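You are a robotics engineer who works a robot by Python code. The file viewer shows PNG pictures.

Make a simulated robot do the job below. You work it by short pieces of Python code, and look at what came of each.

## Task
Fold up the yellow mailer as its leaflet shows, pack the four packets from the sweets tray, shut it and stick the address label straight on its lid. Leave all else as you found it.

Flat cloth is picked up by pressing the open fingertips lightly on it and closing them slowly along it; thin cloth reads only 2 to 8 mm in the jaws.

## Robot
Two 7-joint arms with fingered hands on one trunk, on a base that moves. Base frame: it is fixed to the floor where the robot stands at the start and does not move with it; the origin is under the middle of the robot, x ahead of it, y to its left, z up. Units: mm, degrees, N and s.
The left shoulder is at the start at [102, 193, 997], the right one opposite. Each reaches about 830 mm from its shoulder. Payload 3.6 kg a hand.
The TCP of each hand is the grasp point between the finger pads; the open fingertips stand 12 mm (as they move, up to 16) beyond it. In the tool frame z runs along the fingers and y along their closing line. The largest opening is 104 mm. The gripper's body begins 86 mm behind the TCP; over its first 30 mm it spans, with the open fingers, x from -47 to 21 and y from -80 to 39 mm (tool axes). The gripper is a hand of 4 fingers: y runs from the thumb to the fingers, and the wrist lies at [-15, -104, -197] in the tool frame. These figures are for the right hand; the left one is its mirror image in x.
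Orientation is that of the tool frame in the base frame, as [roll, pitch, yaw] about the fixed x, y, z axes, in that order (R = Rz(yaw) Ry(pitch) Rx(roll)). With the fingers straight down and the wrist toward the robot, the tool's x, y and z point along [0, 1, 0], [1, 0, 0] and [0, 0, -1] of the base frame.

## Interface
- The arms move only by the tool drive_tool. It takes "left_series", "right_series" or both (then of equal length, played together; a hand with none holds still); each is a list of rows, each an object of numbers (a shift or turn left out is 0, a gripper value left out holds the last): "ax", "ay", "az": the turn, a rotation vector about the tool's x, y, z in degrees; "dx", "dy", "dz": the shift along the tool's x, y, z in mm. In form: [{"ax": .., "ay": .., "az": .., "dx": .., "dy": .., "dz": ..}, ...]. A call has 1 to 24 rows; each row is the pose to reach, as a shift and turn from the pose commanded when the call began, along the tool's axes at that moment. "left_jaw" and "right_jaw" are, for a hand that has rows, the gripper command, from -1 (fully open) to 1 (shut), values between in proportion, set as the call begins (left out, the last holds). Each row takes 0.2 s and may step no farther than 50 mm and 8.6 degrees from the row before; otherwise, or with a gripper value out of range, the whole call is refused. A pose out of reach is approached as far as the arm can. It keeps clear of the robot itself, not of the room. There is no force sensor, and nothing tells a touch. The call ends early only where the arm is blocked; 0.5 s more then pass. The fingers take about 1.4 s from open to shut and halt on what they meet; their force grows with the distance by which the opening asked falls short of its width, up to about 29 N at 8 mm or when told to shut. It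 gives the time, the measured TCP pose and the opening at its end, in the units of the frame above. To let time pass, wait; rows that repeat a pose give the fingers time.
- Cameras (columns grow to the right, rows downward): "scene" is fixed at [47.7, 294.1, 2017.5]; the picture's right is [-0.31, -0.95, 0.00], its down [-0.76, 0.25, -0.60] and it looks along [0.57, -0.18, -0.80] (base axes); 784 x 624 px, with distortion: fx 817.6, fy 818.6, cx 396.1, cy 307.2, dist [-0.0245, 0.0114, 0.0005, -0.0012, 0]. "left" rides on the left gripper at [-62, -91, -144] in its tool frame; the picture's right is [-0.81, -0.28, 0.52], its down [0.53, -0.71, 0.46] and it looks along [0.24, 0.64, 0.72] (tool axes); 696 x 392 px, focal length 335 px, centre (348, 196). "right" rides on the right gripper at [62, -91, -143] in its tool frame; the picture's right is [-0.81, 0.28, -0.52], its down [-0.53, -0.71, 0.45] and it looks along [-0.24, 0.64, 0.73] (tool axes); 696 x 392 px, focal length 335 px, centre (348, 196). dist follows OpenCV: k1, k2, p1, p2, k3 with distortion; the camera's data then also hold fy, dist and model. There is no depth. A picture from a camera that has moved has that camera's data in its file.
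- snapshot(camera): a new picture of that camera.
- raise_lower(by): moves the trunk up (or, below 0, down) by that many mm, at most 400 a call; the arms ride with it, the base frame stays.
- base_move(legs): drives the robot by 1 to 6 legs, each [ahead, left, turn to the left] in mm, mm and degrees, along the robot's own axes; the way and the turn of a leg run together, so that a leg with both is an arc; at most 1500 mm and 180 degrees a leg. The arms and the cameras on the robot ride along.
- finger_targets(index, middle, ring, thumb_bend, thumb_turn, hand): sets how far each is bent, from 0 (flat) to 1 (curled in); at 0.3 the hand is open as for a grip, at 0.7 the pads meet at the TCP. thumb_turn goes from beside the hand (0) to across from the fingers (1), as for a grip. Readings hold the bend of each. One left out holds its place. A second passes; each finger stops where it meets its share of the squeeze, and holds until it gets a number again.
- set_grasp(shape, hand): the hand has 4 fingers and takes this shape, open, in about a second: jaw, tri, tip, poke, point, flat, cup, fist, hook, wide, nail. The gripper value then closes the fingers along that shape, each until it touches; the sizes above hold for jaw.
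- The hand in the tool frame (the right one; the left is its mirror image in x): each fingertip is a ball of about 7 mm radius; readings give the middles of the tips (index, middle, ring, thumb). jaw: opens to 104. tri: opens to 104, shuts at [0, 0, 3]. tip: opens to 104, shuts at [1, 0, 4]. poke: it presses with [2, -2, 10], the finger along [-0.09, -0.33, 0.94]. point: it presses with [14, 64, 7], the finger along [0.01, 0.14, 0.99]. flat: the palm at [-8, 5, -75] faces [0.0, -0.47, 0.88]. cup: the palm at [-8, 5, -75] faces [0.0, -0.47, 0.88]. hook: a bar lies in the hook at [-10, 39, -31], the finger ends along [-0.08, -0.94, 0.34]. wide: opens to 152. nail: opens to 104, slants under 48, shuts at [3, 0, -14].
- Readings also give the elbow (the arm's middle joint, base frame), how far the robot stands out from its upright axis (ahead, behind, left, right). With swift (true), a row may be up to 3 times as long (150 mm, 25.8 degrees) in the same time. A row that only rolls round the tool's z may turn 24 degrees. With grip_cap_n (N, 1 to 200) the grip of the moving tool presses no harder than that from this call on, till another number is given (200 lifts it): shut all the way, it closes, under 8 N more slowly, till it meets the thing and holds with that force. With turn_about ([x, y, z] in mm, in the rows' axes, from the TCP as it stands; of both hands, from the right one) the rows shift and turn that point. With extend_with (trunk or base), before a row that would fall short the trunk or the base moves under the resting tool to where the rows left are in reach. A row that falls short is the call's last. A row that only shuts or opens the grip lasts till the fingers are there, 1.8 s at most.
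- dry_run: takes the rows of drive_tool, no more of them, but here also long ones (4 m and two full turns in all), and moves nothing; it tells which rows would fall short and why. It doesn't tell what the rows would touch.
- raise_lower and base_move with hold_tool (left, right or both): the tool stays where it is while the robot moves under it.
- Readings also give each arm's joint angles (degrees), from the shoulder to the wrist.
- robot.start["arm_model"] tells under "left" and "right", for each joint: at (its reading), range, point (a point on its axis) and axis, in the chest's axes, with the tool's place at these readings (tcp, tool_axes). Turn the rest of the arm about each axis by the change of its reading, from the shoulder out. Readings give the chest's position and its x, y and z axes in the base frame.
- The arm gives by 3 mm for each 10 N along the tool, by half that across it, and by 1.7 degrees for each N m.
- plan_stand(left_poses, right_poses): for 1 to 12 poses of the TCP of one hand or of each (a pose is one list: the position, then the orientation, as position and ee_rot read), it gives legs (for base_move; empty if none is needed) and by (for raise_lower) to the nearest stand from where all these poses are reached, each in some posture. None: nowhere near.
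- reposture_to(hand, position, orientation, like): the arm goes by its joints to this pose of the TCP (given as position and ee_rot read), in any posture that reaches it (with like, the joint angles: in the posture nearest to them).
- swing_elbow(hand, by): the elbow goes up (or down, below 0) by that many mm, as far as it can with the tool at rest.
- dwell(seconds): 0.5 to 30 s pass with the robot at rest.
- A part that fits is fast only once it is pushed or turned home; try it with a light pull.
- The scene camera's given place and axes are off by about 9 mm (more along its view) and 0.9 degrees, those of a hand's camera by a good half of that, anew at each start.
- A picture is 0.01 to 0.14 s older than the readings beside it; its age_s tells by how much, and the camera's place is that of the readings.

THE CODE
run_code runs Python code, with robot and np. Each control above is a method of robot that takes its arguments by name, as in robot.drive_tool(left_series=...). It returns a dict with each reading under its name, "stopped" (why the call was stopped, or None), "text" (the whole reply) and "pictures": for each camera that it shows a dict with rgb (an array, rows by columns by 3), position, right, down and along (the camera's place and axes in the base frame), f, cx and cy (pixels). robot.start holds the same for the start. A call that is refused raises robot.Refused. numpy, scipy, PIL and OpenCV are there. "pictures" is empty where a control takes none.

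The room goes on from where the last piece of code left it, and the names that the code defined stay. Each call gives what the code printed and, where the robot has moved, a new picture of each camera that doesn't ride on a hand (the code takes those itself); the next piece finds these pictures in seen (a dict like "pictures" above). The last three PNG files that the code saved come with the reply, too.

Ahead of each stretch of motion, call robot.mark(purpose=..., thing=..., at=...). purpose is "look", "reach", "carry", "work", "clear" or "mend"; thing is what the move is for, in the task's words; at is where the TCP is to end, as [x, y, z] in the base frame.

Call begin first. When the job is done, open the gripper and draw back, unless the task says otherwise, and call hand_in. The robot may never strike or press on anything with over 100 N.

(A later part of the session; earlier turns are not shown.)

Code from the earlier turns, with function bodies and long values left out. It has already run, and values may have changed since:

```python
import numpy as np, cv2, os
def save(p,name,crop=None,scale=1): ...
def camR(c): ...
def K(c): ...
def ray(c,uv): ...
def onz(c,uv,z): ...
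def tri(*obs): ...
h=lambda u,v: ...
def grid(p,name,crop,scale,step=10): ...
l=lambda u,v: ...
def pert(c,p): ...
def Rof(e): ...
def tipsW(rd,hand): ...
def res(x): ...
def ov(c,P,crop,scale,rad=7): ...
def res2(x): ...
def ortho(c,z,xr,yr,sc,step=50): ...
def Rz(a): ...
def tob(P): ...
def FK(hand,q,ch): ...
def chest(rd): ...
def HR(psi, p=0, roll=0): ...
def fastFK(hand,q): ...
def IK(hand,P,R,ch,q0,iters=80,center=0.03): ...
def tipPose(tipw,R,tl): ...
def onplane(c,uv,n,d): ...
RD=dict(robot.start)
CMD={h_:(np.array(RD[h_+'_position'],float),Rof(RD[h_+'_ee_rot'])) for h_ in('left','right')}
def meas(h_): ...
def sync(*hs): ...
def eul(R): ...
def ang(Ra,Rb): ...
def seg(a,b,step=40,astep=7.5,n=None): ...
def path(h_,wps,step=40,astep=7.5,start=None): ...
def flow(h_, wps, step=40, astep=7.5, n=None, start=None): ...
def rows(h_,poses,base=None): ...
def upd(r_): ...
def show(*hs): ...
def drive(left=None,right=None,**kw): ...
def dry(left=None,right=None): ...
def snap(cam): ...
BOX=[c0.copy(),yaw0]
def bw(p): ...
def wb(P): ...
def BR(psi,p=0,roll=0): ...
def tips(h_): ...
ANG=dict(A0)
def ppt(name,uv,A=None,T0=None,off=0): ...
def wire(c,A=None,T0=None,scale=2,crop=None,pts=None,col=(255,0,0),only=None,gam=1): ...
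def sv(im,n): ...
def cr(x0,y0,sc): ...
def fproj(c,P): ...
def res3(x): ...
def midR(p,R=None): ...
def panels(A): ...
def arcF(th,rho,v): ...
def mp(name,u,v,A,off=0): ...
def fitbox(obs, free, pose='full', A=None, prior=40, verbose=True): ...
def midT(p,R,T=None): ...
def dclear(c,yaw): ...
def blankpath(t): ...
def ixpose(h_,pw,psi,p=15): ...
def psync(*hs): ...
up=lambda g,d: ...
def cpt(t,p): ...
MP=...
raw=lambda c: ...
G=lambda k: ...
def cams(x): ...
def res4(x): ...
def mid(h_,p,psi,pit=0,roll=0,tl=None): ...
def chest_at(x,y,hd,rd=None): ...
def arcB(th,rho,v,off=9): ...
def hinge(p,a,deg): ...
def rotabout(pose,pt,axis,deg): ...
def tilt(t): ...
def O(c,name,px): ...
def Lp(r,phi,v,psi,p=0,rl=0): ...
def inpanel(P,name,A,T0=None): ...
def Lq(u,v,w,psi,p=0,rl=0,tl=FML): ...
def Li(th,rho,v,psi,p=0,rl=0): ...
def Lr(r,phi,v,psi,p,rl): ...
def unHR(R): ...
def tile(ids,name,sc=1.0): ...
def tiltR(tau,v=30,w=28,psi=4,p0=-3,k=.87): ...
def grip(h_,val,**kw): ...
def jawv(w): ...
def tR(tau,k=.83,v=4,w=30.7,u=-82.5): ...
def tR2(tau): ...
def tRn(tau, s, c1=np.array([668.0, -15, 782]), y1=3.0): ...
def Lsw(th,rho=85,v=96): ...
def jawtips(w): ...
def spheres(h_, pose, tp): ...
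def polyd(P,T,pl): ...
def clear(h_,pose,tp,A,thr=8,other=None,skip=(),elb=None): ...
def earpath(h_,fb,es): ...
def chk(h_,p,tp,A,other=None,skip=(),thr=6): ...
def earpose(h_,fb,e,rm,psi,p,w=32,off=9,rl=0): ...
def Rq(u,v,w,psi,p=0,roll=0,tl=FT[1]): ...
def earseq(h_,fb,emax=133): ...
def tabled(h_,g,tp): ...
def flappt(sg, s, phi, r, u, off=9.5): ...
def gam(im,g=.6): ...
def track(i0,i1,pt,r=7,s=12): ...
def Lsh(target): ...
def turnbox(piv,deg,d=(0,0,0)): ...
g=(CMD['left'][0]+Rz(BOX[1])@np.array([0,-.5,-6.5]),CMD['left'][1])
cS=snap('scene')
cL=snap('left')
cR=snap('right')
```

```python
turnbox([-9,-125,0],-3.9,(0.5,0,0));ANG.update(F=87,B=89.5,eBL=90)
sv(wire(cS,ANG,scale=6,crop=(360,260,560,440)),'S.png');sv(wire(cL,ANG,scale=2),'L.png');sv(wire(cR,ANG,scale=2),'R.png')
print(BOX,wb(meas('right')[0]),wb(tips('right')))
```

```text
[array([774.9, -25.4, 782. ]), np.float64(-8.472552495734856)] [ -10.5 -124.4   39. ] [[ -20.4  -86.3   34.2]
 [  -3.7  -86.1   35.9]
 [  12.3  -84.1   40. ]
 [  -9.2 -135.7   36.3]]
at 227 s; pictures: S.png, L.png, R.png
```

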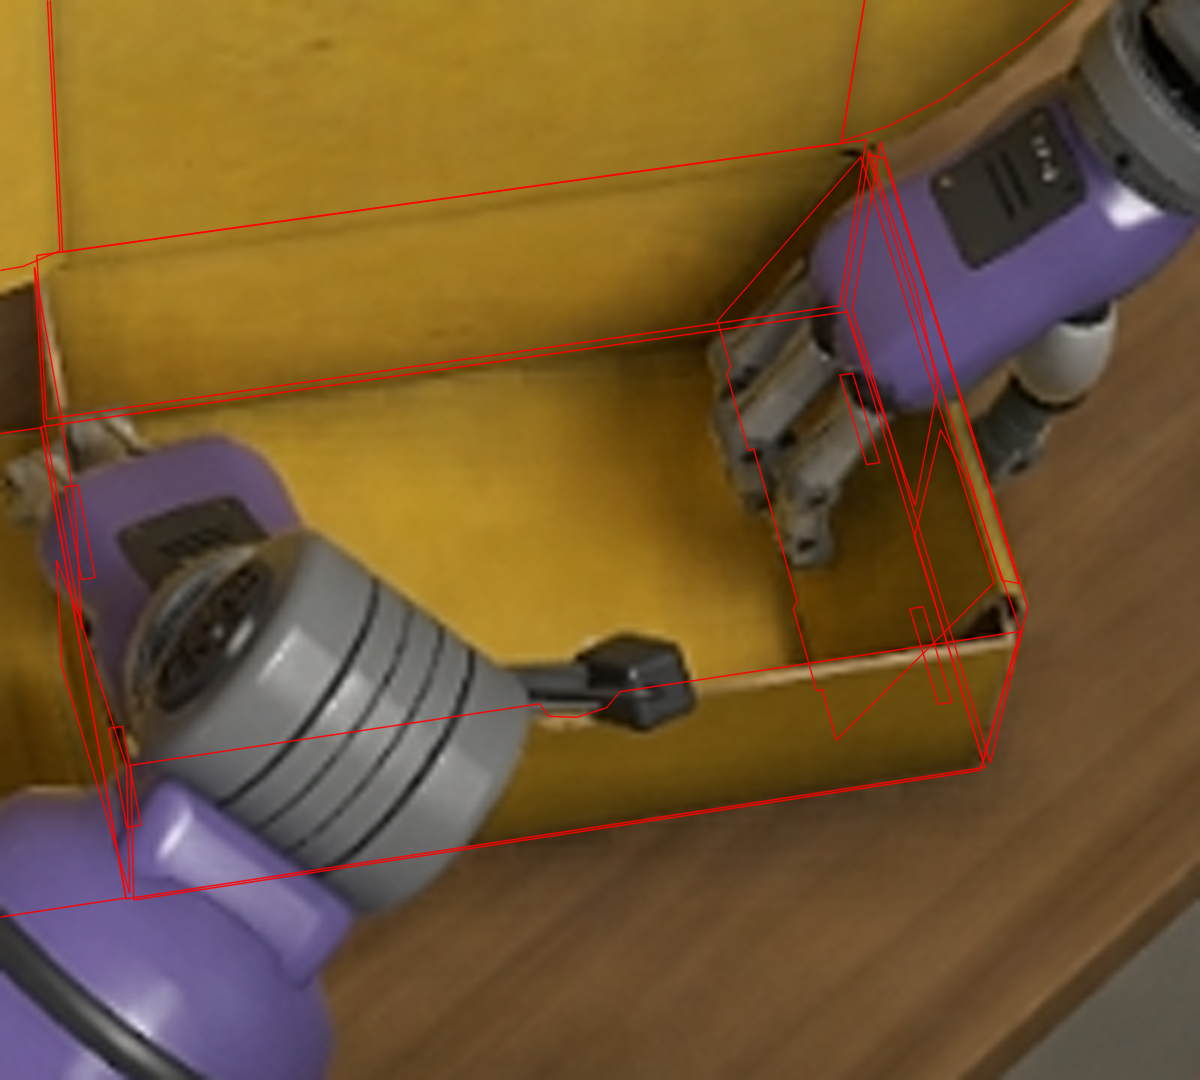

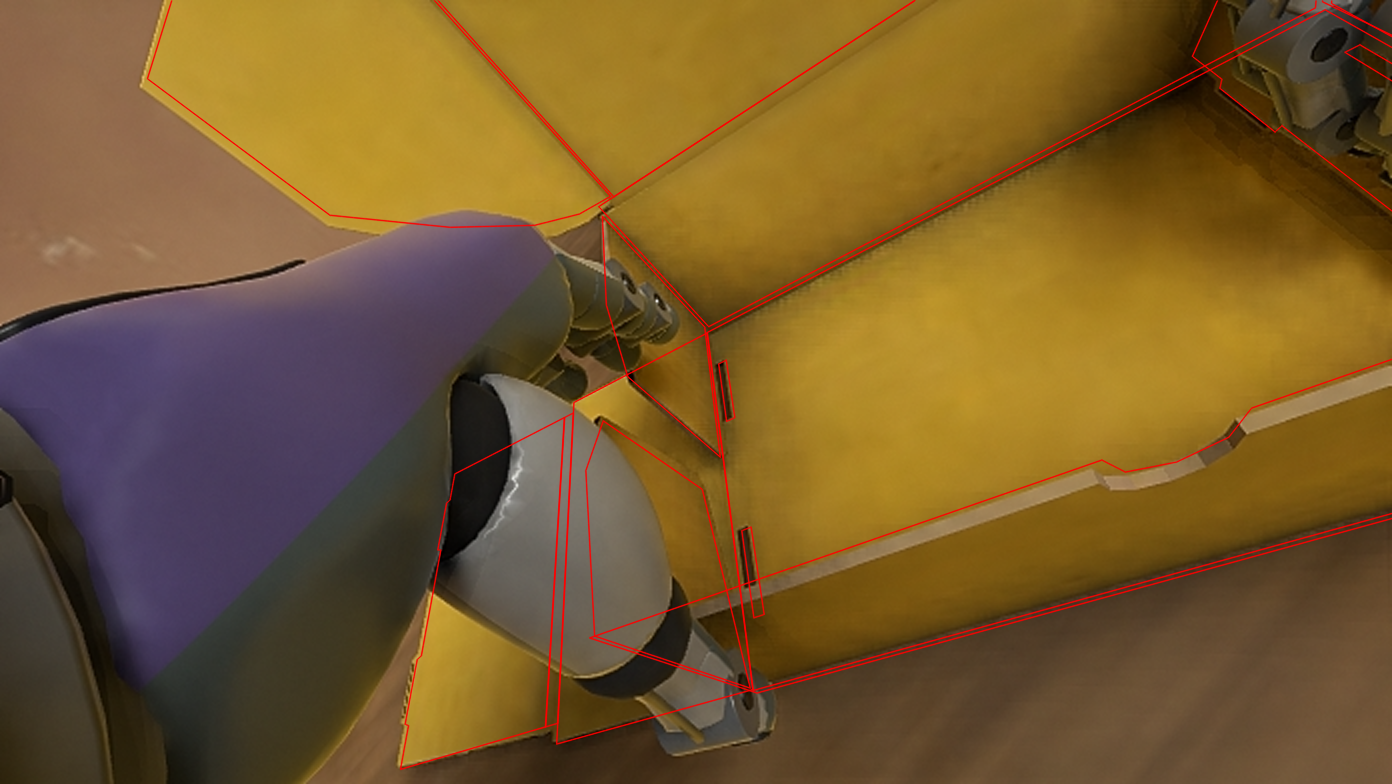

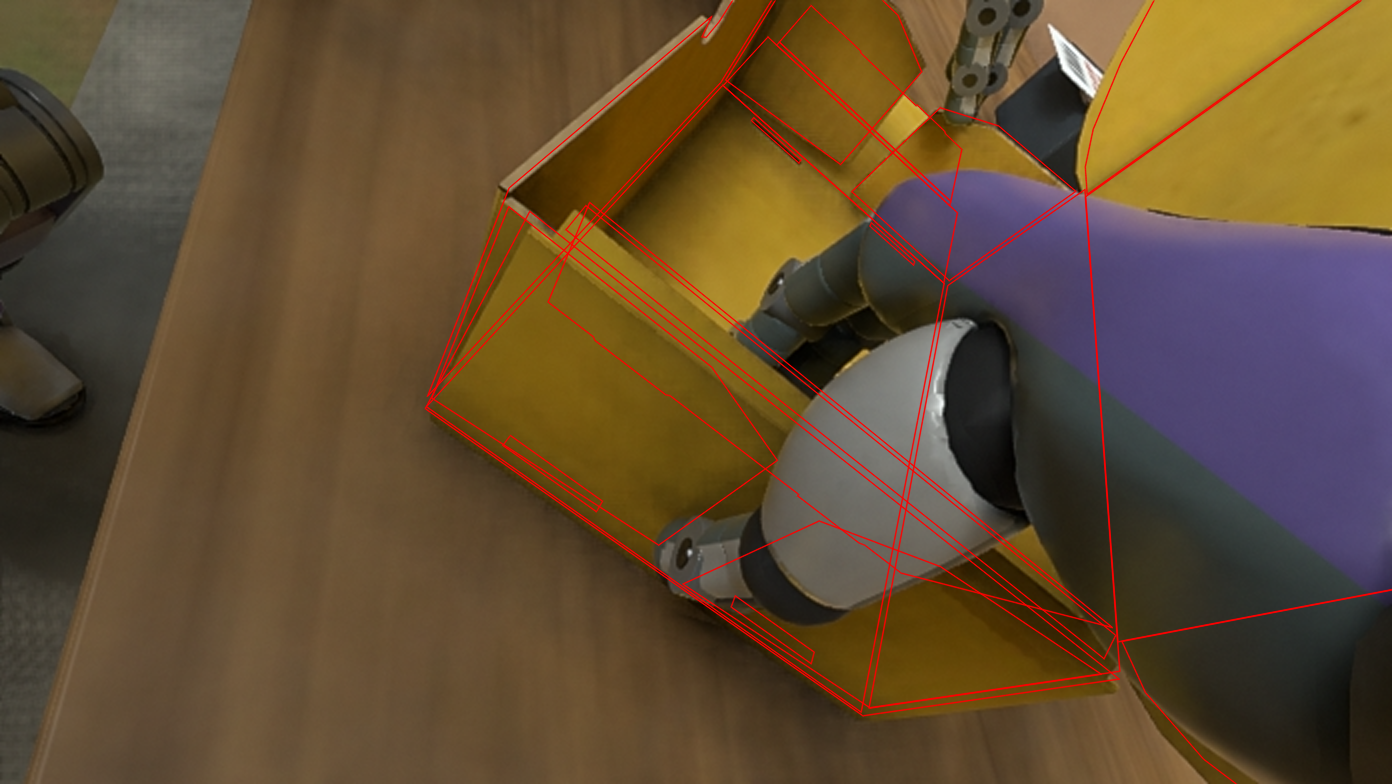

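```python
g=(bw([-8,-123.5,27]),BR(90,0))
robot.mark(purpose='work',thing='mailer right inner flap',at=[float(x) for x in g[0]])
drive(right=seg(CMD['right'],g,n=2));print(wb(tips('right')))
grip('right',1.0,grip_cap_n=200);show('right');print(wb(tips('right')))
cS=snap('scene');cL=snap('left');cR=snap('right')
A=dict(ANG);A.update(p1R=90,p2R=90)
sv(wire(cS,A,scale=6,crop=(360,260,560,440)),'S.png');save(gam(cL['rgb']),'L.png',crop=(500,0,696,160),scale=6);sv(wire(cR,A,scale=2),'R.png')
```

```text
[[ -13.5  -83.9   21.4]
 [   2.7  -83.4   22.3]
 [  19.2  -85.2   27.2]
 [  -7.5 -134.2   23.5]]
grip right 30.8 t 228.8
right pos [ 749.3 -146.1  806.5] dev [ 0.5  0.3 -2.5] rotdev [-0.1  0.1  0.2] w 30.8 q [ 99.  25. -77.  71. 101. -65. -58.] elbow [ 490. -378. 1030.]
[[ -13.5  -91.9   20.6]
 [   3.4  -90.9   21.3]
 [  19.5  -90.    24.3]
 [  -8.9 -120.5   26.7]]
at 229 s; pictures: scene, S.png, L.png, R.png
```

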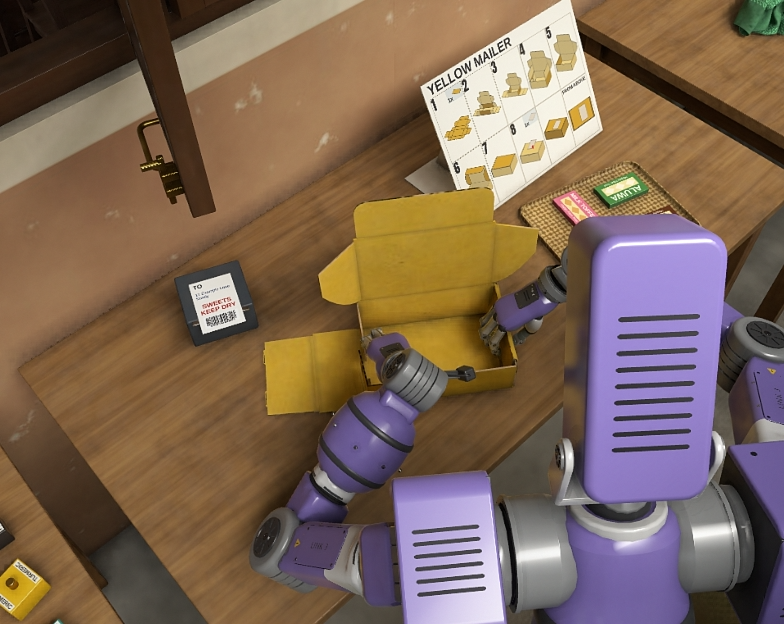

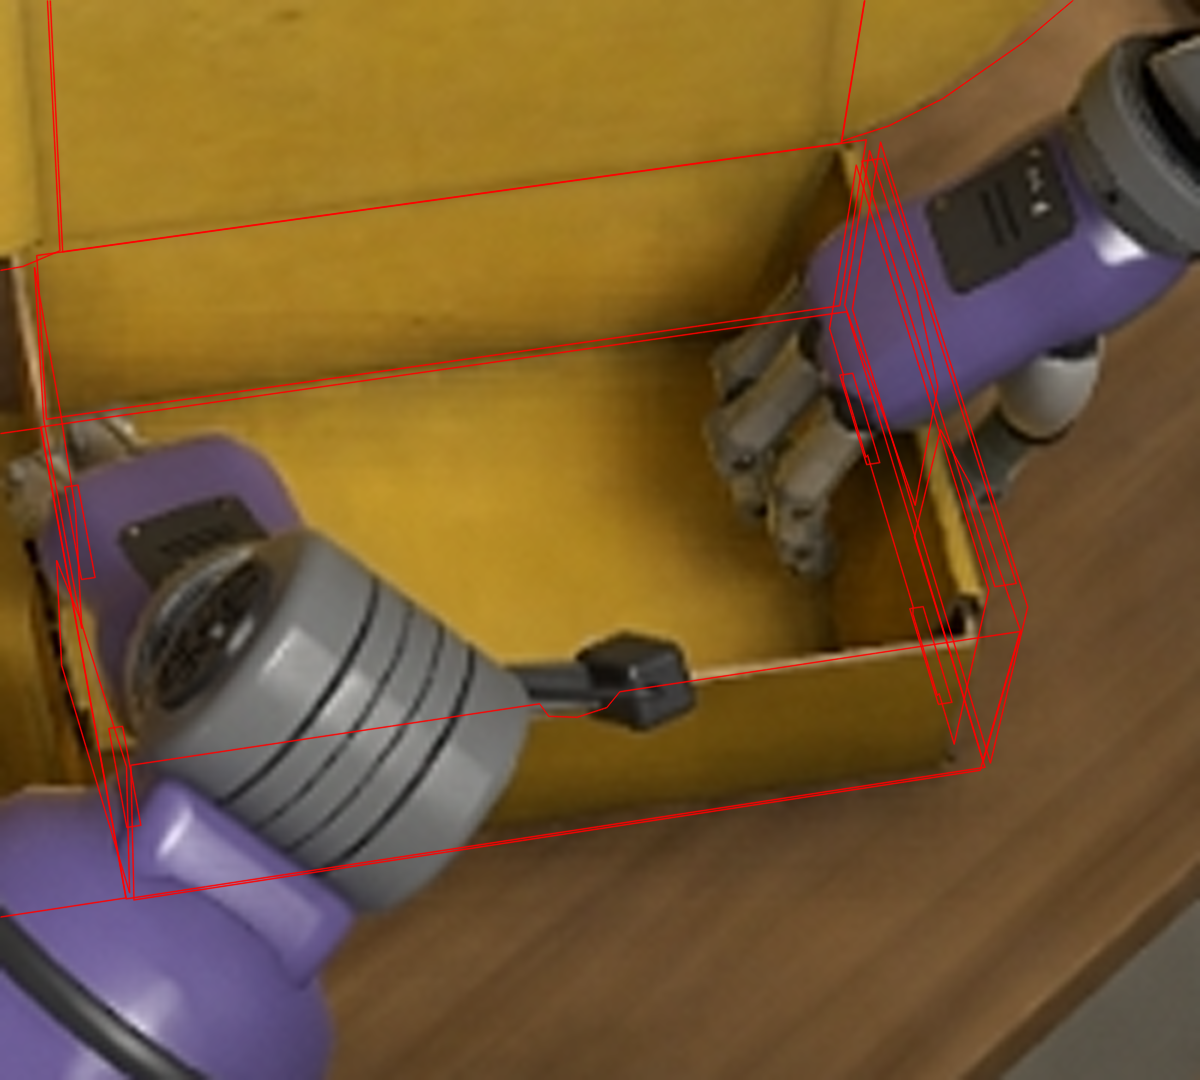

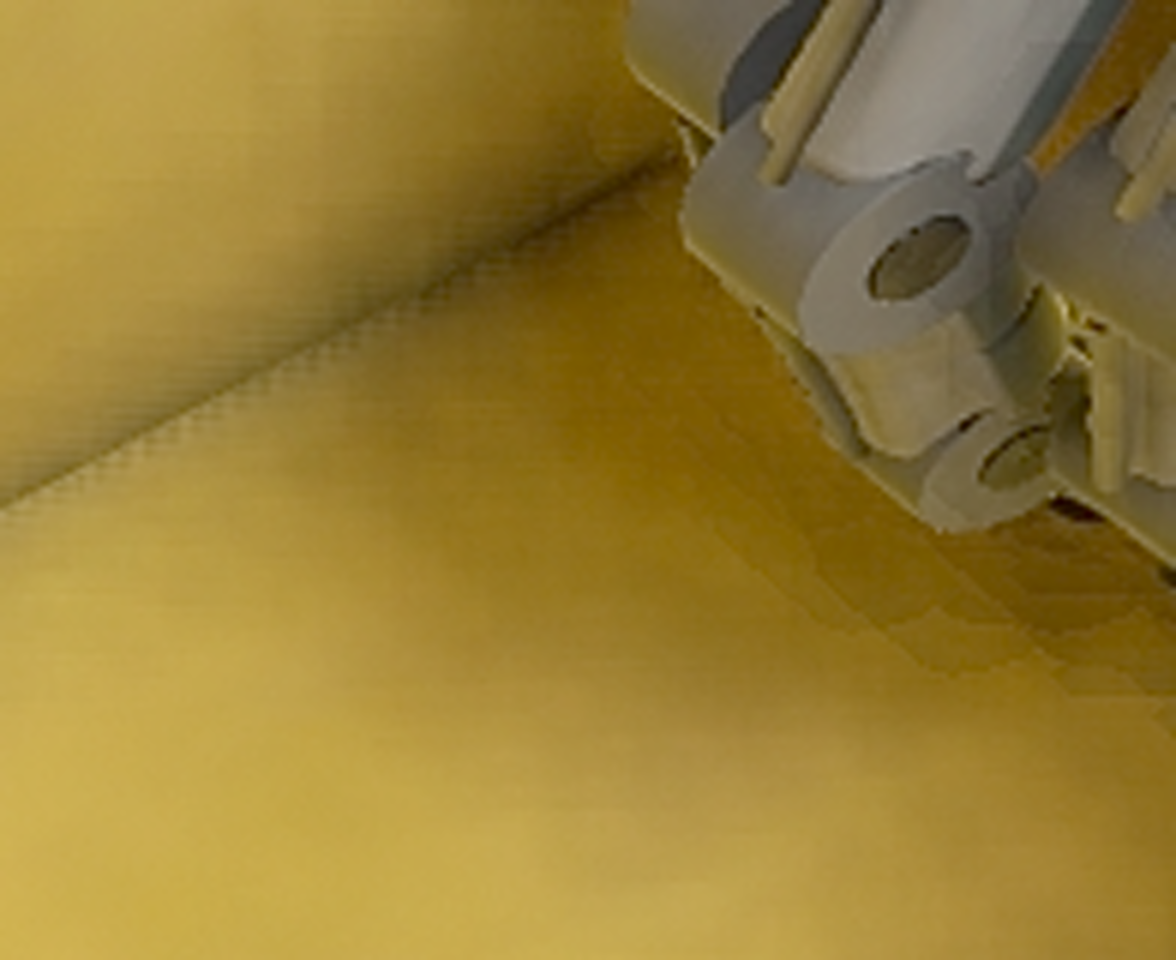

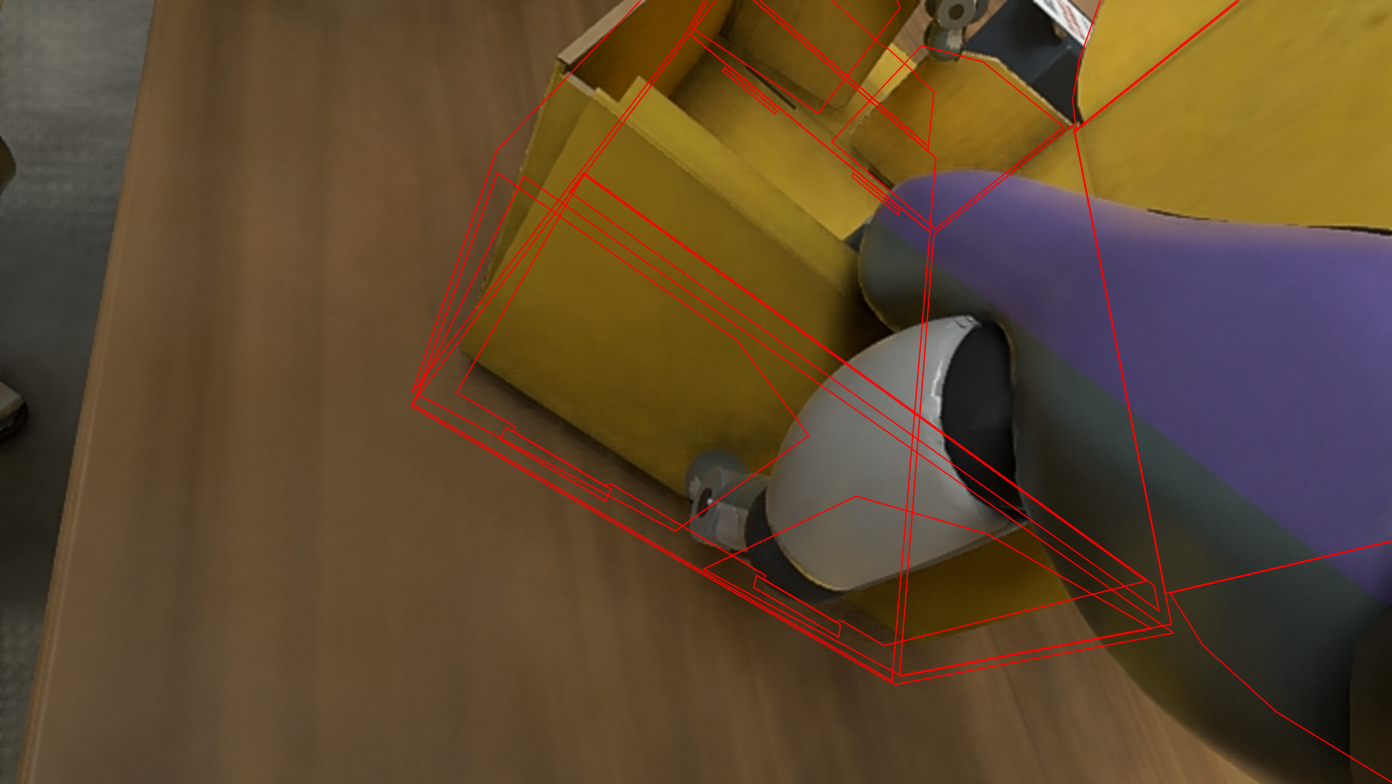

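```python
print(RD['right_bend'],RD['right_fingertips'],RD['right_gripper_width'])
print(list(MP.keys()))
save(gam(cS['rgb'],.7),'S.png',crop=(250,250,560,430),scale=4)
save(gam(cR['rgb'],.7),'R.png',crop=(210,0,560,200),scale=4)
save(gam(cL['rgb'],.7),'L.png',scale=2)
```

```text
[0.52, 0.51, 0.5, 0.75, 1.0] [[5.8, 31.3, 3.9], [-11.1, 32.2, 3.1], [-27.2, 33.0, 0.1], [1.3, 2.6, -2.2]] 30.8
['slotLF', 'slotLB', 'slotRB', 'slotRF', 'cLB', 'cLF', 'cRB', 'cRF', 'lidL', 'lidR', 'flapLF', 'flapLB', 'flapRF', 'flapRB', 'sideLF', 'sideLB', 'sideRF', 'sideRB', 'notchL', 'notchR', 'earLF', 'earLB', 'earRF', 'earRB', 'wingL1', 'wingL2', 'wingR1', 'wingR2', 'lidRtop', 'lidLtop', 'frontL', 'frontR']
at 229 s; pictures: S.png, R.png, L.png
```

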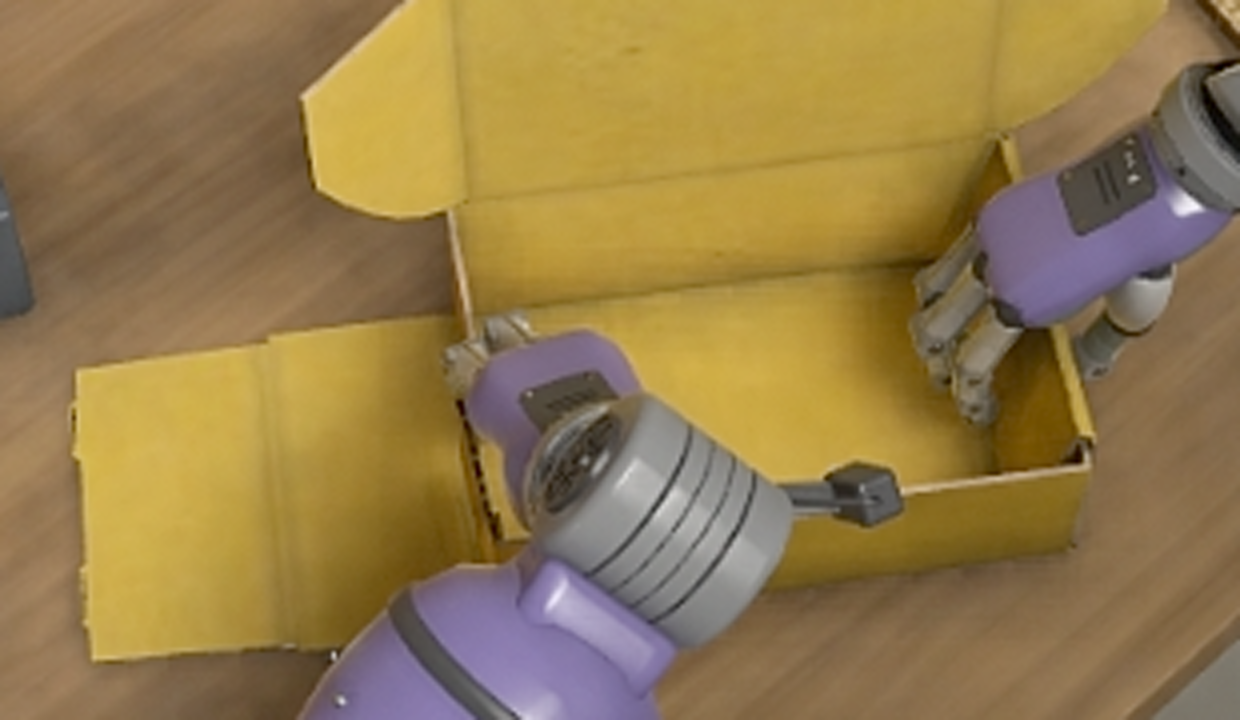

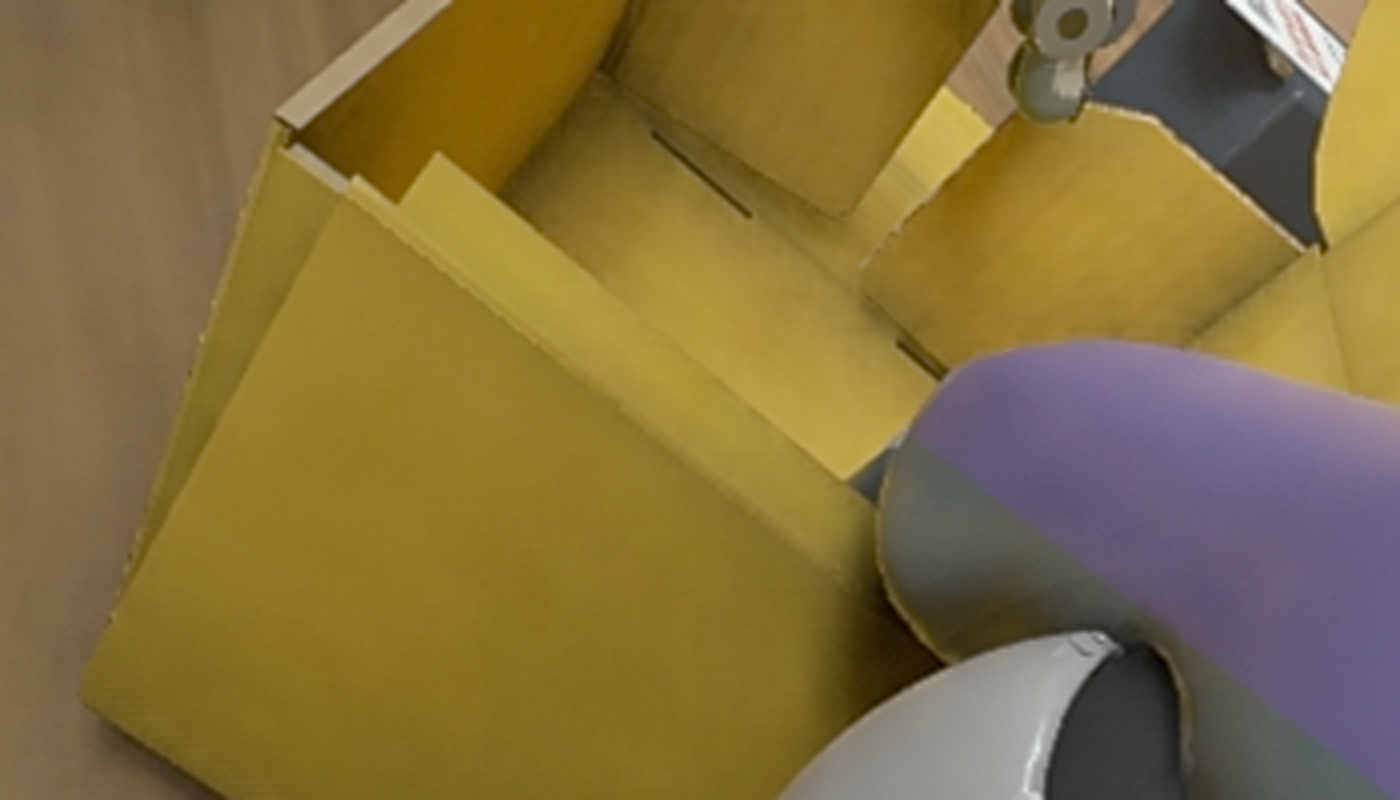

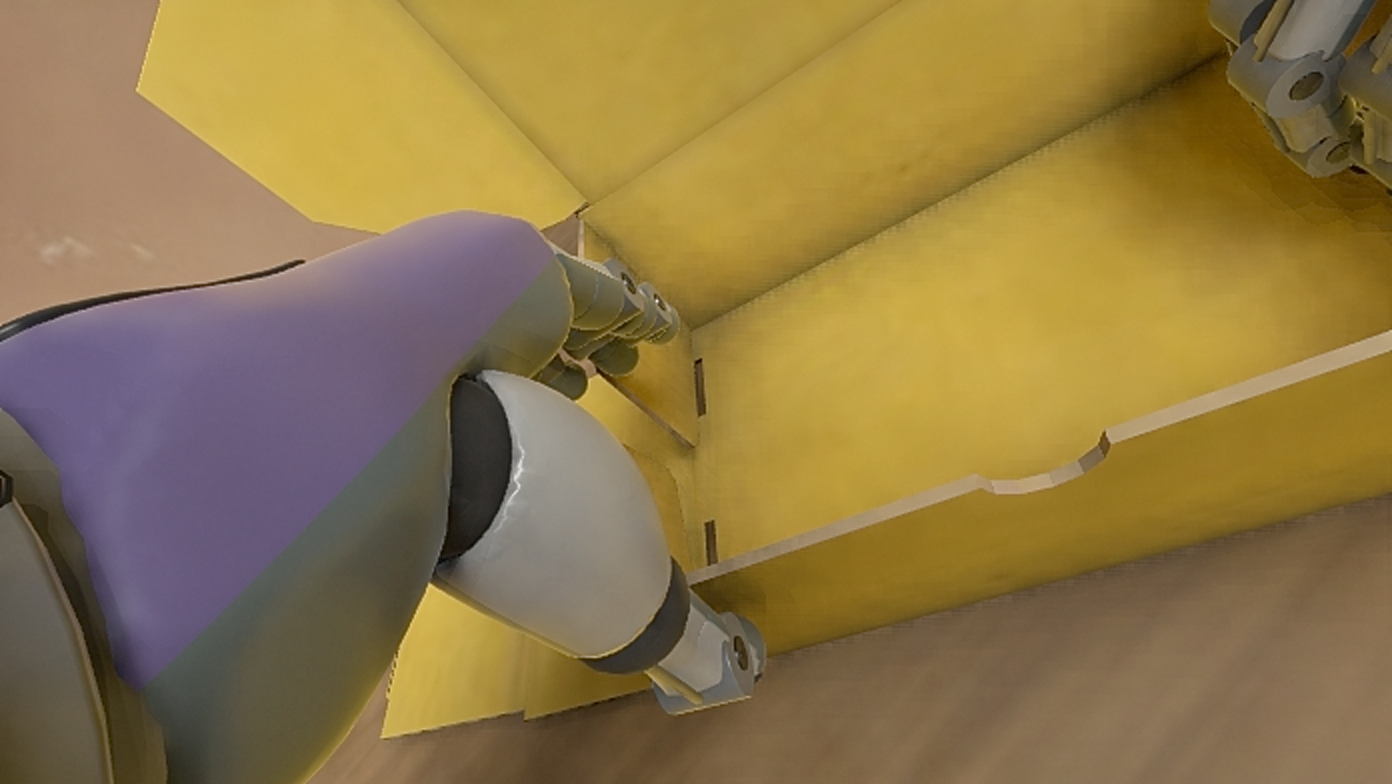

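```python
print({k:MP[k] for k in['flapLF','flapLB','sideLF','sideLB','cRF','notchL','notchR','frontR','lidL','lidR','slotLF','slotLB','cLB','wingL1','wingL2']})
s8=cr(250,250,4);r8=cr(210,0,4)
obs=[(cS,'fL',(-74,293.5),s8(93,660)),(cS,'fL',(74,293.5),s8(77,371)),(cS,'sL',(81,206.5),s8(269,336)),(cS,'base',(-81.3,-124),s8(1075,546)),(cS,'F',(-162,-122),s8(1087,463)),
 (cL,'fL',(-74,293.5),h(382,738)),(cL,'sL',(-81,206.5),h(526,719)),(cL,'base',(81.3,122),h(692,328)),(cL,'F',(-162,11),h(978,480)),(cL,'F',(-162,-11),h(1110,435)),(cL,'B',(162.5,120),h(581,215)),
 (cR,'base',(-81.3,-124),r8(88,690)),(cR,'F',(-162,-122),r8(283,119)),(cR,'base',(-42.2,118.2),r8(702,175)),(cR,'B',(162.5,122),r8(1320,247)),(cR,'sR',(-81,-206.5),r8(352,184))]
a,T0,yw=fitbox(obs,['F','B','sR','sL'],'full')
A=dict(a);A.update(p1R=84,p2R=88)
sv(wire(cS,A,T0,scale=10,crop=(450,270,550,400)),'S.png');sv(wire(cR,A,T0,scale=4,crop=(210,0,560,260)),'R.png')
print((tips('right')-T0[0])@T0[1])
```

```text
{'flapLF': ('fL', (-74, 293.4)), 'flapLB': ('fL', (74, 293.4)), 'sideLF': ('sL', (-80.7, 207)), 'sideLB': ('sL', (80.7, 207)), 'cRF': ('base', (-81.3, -122.6)), 'notchL': ('F', (-161.6, 11.2)), 'notchR': ('F', (-161.6, -11.2)), 'frontR': ('F', (-161.6, -121.8)), 'lidL': ('lid', (163.5, 114.5)), 'lidR': ('lid', (163.5, -114.5)), 'slotLF': ('base', (-42.2, 118.2)), 'slotLB': ('base', (42.2, 118.2)), 'cLB': ('base', (81.6, 122.6)), 'wingL1': ('wL', (283.5, 186)), 'wingL2': ('wL', (230.3, 186))}
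pos [782.1 -13.1 785.3] roll,pitch [-2.3  0.1] yaw -10.24 {'F': (84.8, 0.3), 'B': (90.8, 0.8), 'sR': (89.1, 0.7), 'sL': (2.8, 0.6)}
res [3.3 3.3 2.8 3.3 2.7 0.7 0.8 0.4 0.7 1.3 2.1 3.2 2.4 2.7 1.4 0.6]
[[ -15.6 -106.2   13. ]
 [   1.3 -104.8   13.8]
 [  17.4 -103.5   16.9]
 [ -10.1 -134.9   18. ]]
at 229 s; pictures: S.png, R.png
```

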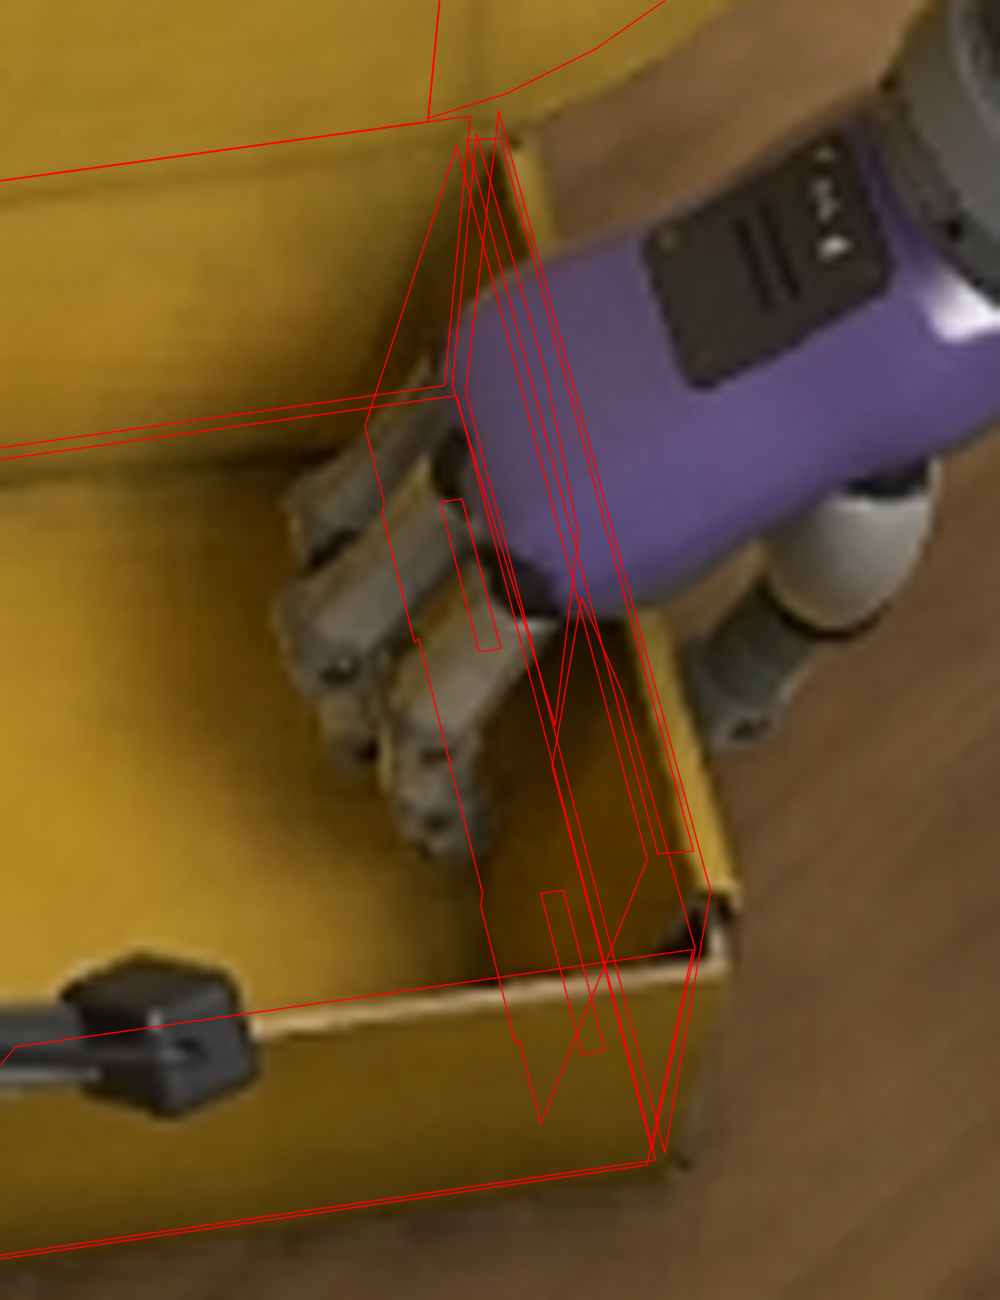

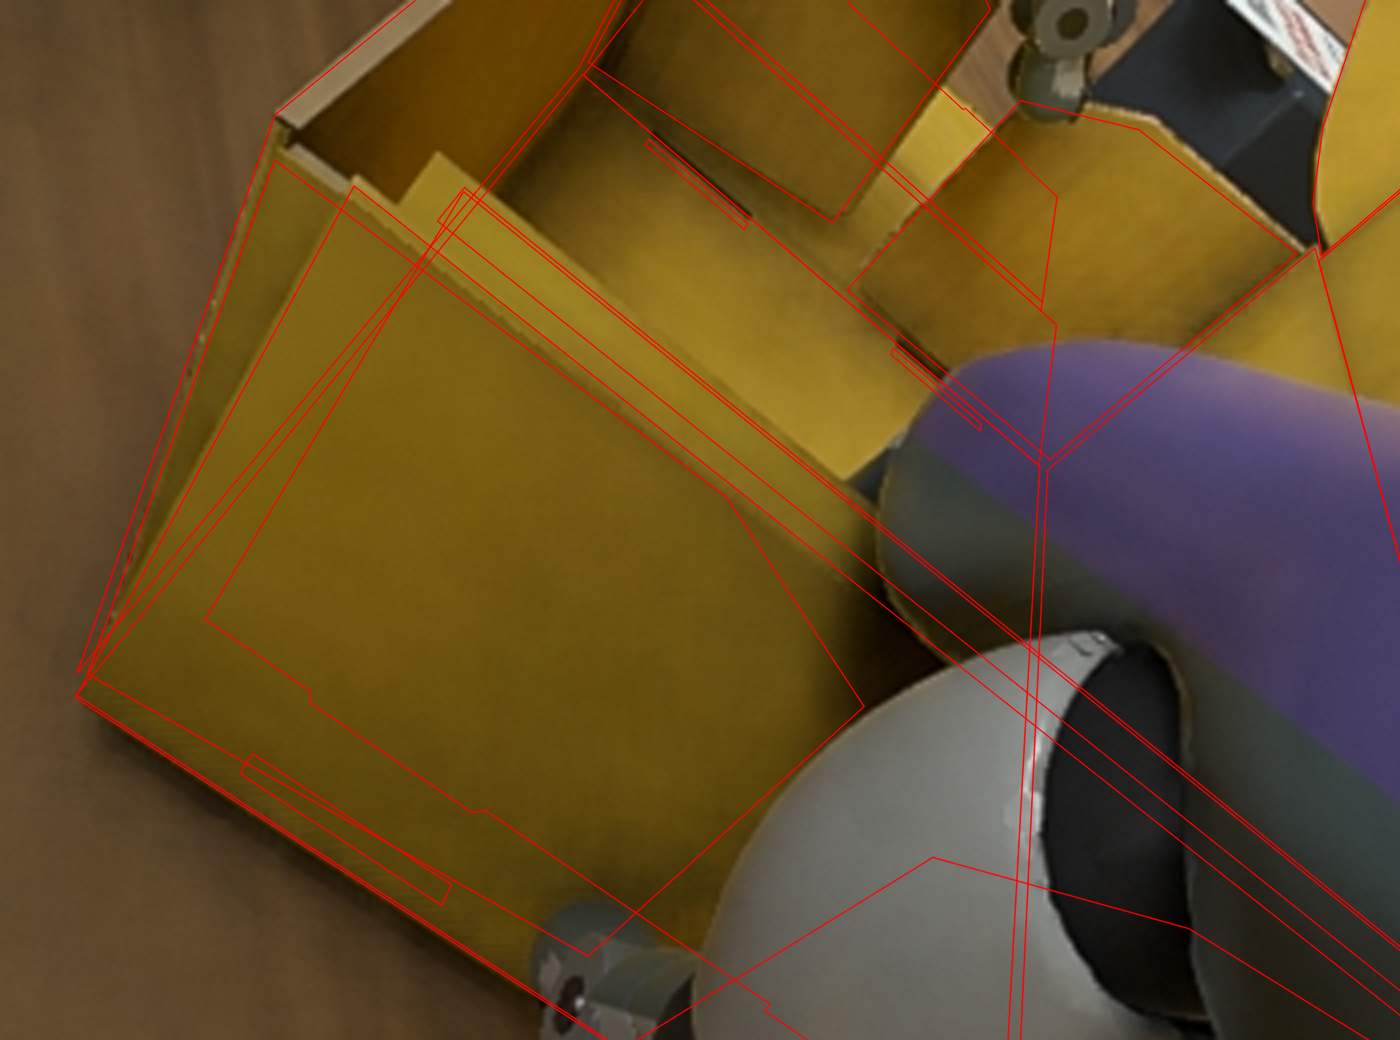

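```python
upd(robot.finger_targets(hand='right',index=.72,middle=.72,ring=.72))
print(RD['right_bend'],RD['right_fingertips'],RD['right_gripper_width']);show('right')
cS=snap('scene');cR=snap('right')
save(gam(cS['rgb'],.7),'S.png',crop=(450,270,550,400),scale=10);save(gam(cR['rgb'],.7),'R.png',scale=2)
```

```text
[0.52, 0.57, 0.65, 0.74, 1.0] [[7.3, 27.0, 7.0], [-13.5, 19.8, 9.5], [-31.5, 12.9, 0.5], [4.4, 5.6, -0.6]] 7.6
right pos [ 749.3 -146.   806.6] dev [ 0.5  0.4 -2.4] rotdev [-0.1  0.2  0.3] w 7.6 q [100.  24. -77.  71. 101. -65. -58.] elbow [ 490. -381. 1030.]
at 230 s; pictures: scene, S.png, R.png
```

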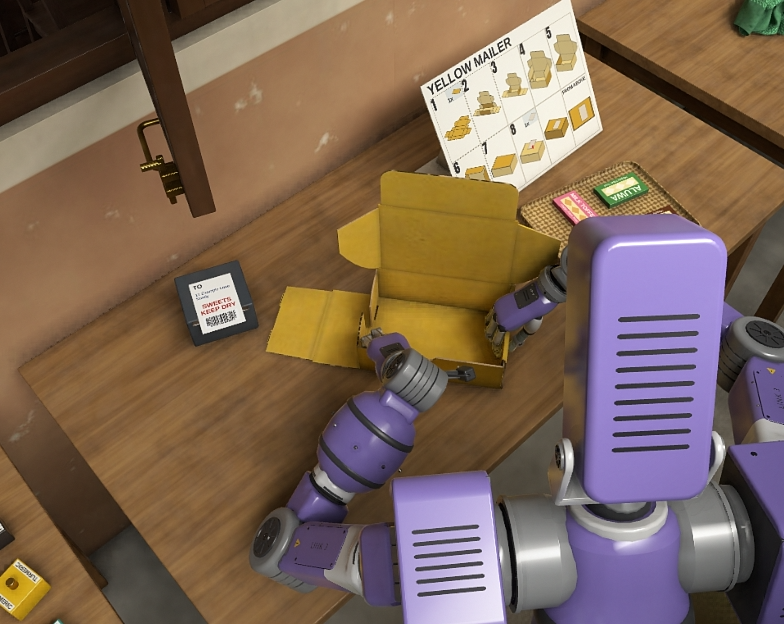

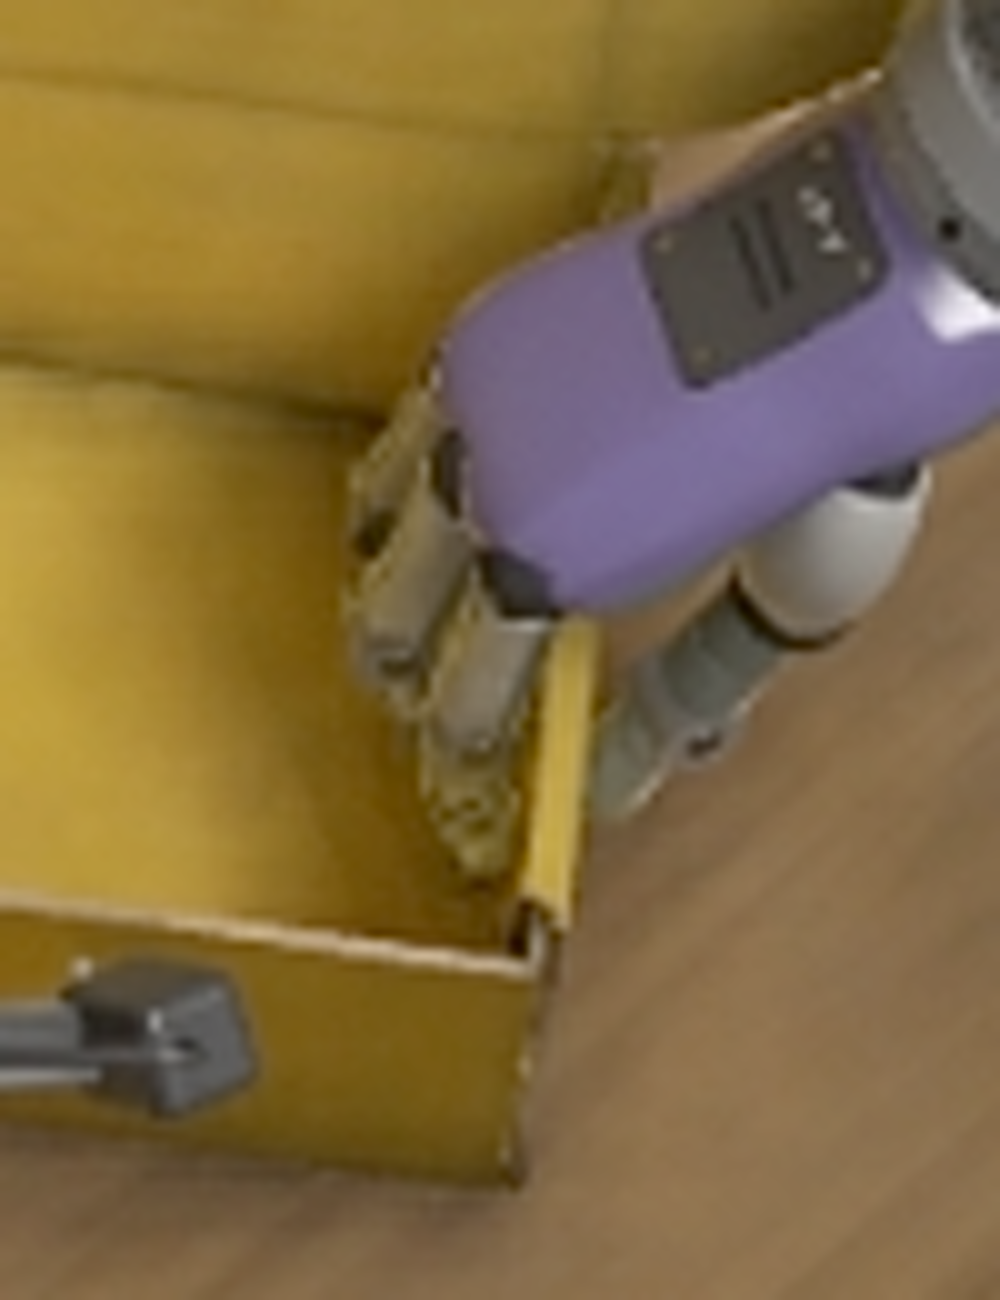

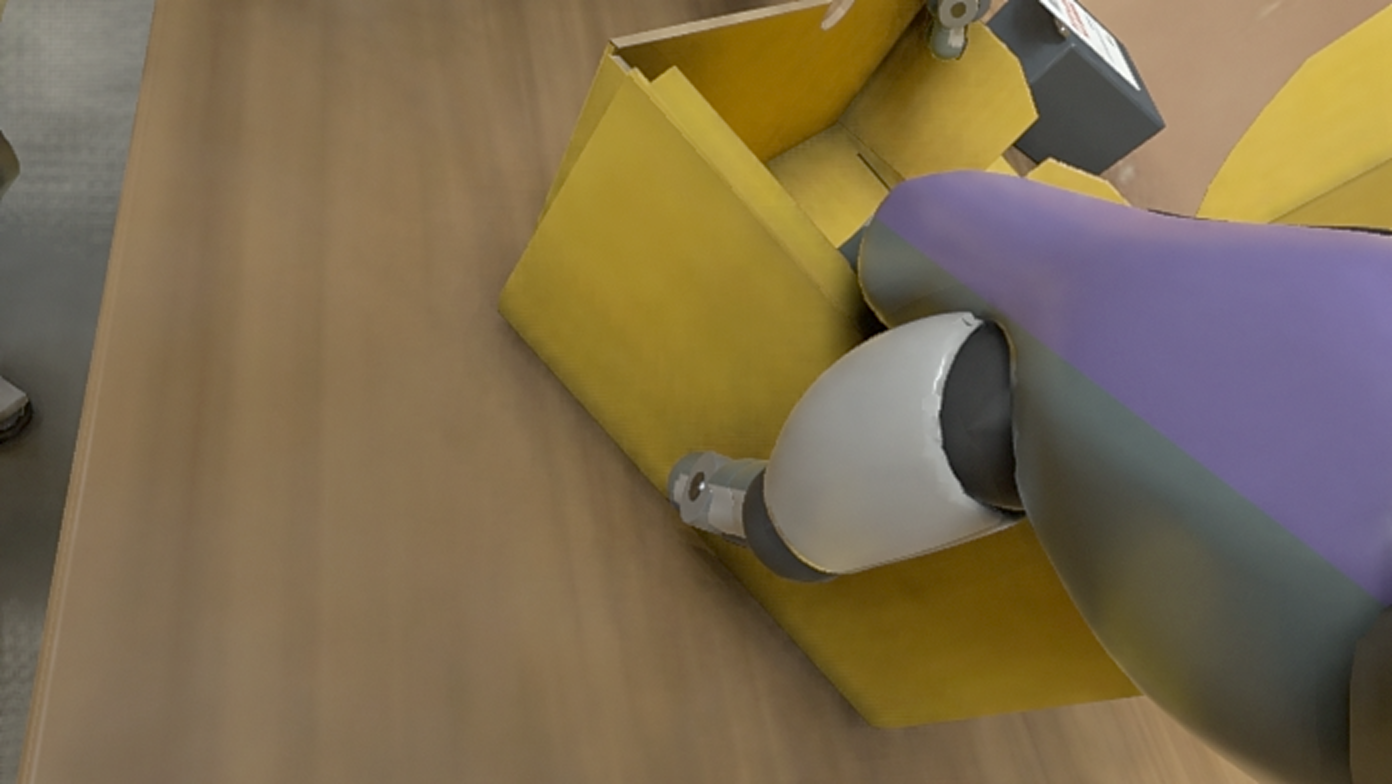

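```python
cL=snap('left')
save(gam(cS['rgb'],.7),'S.png',crop=(255,160,575,400),scale=4);save(gam(cL['rgb'],.7),'L.png',scale=2)
```

```text
at 230 s; pictures: S.png, L.png
```

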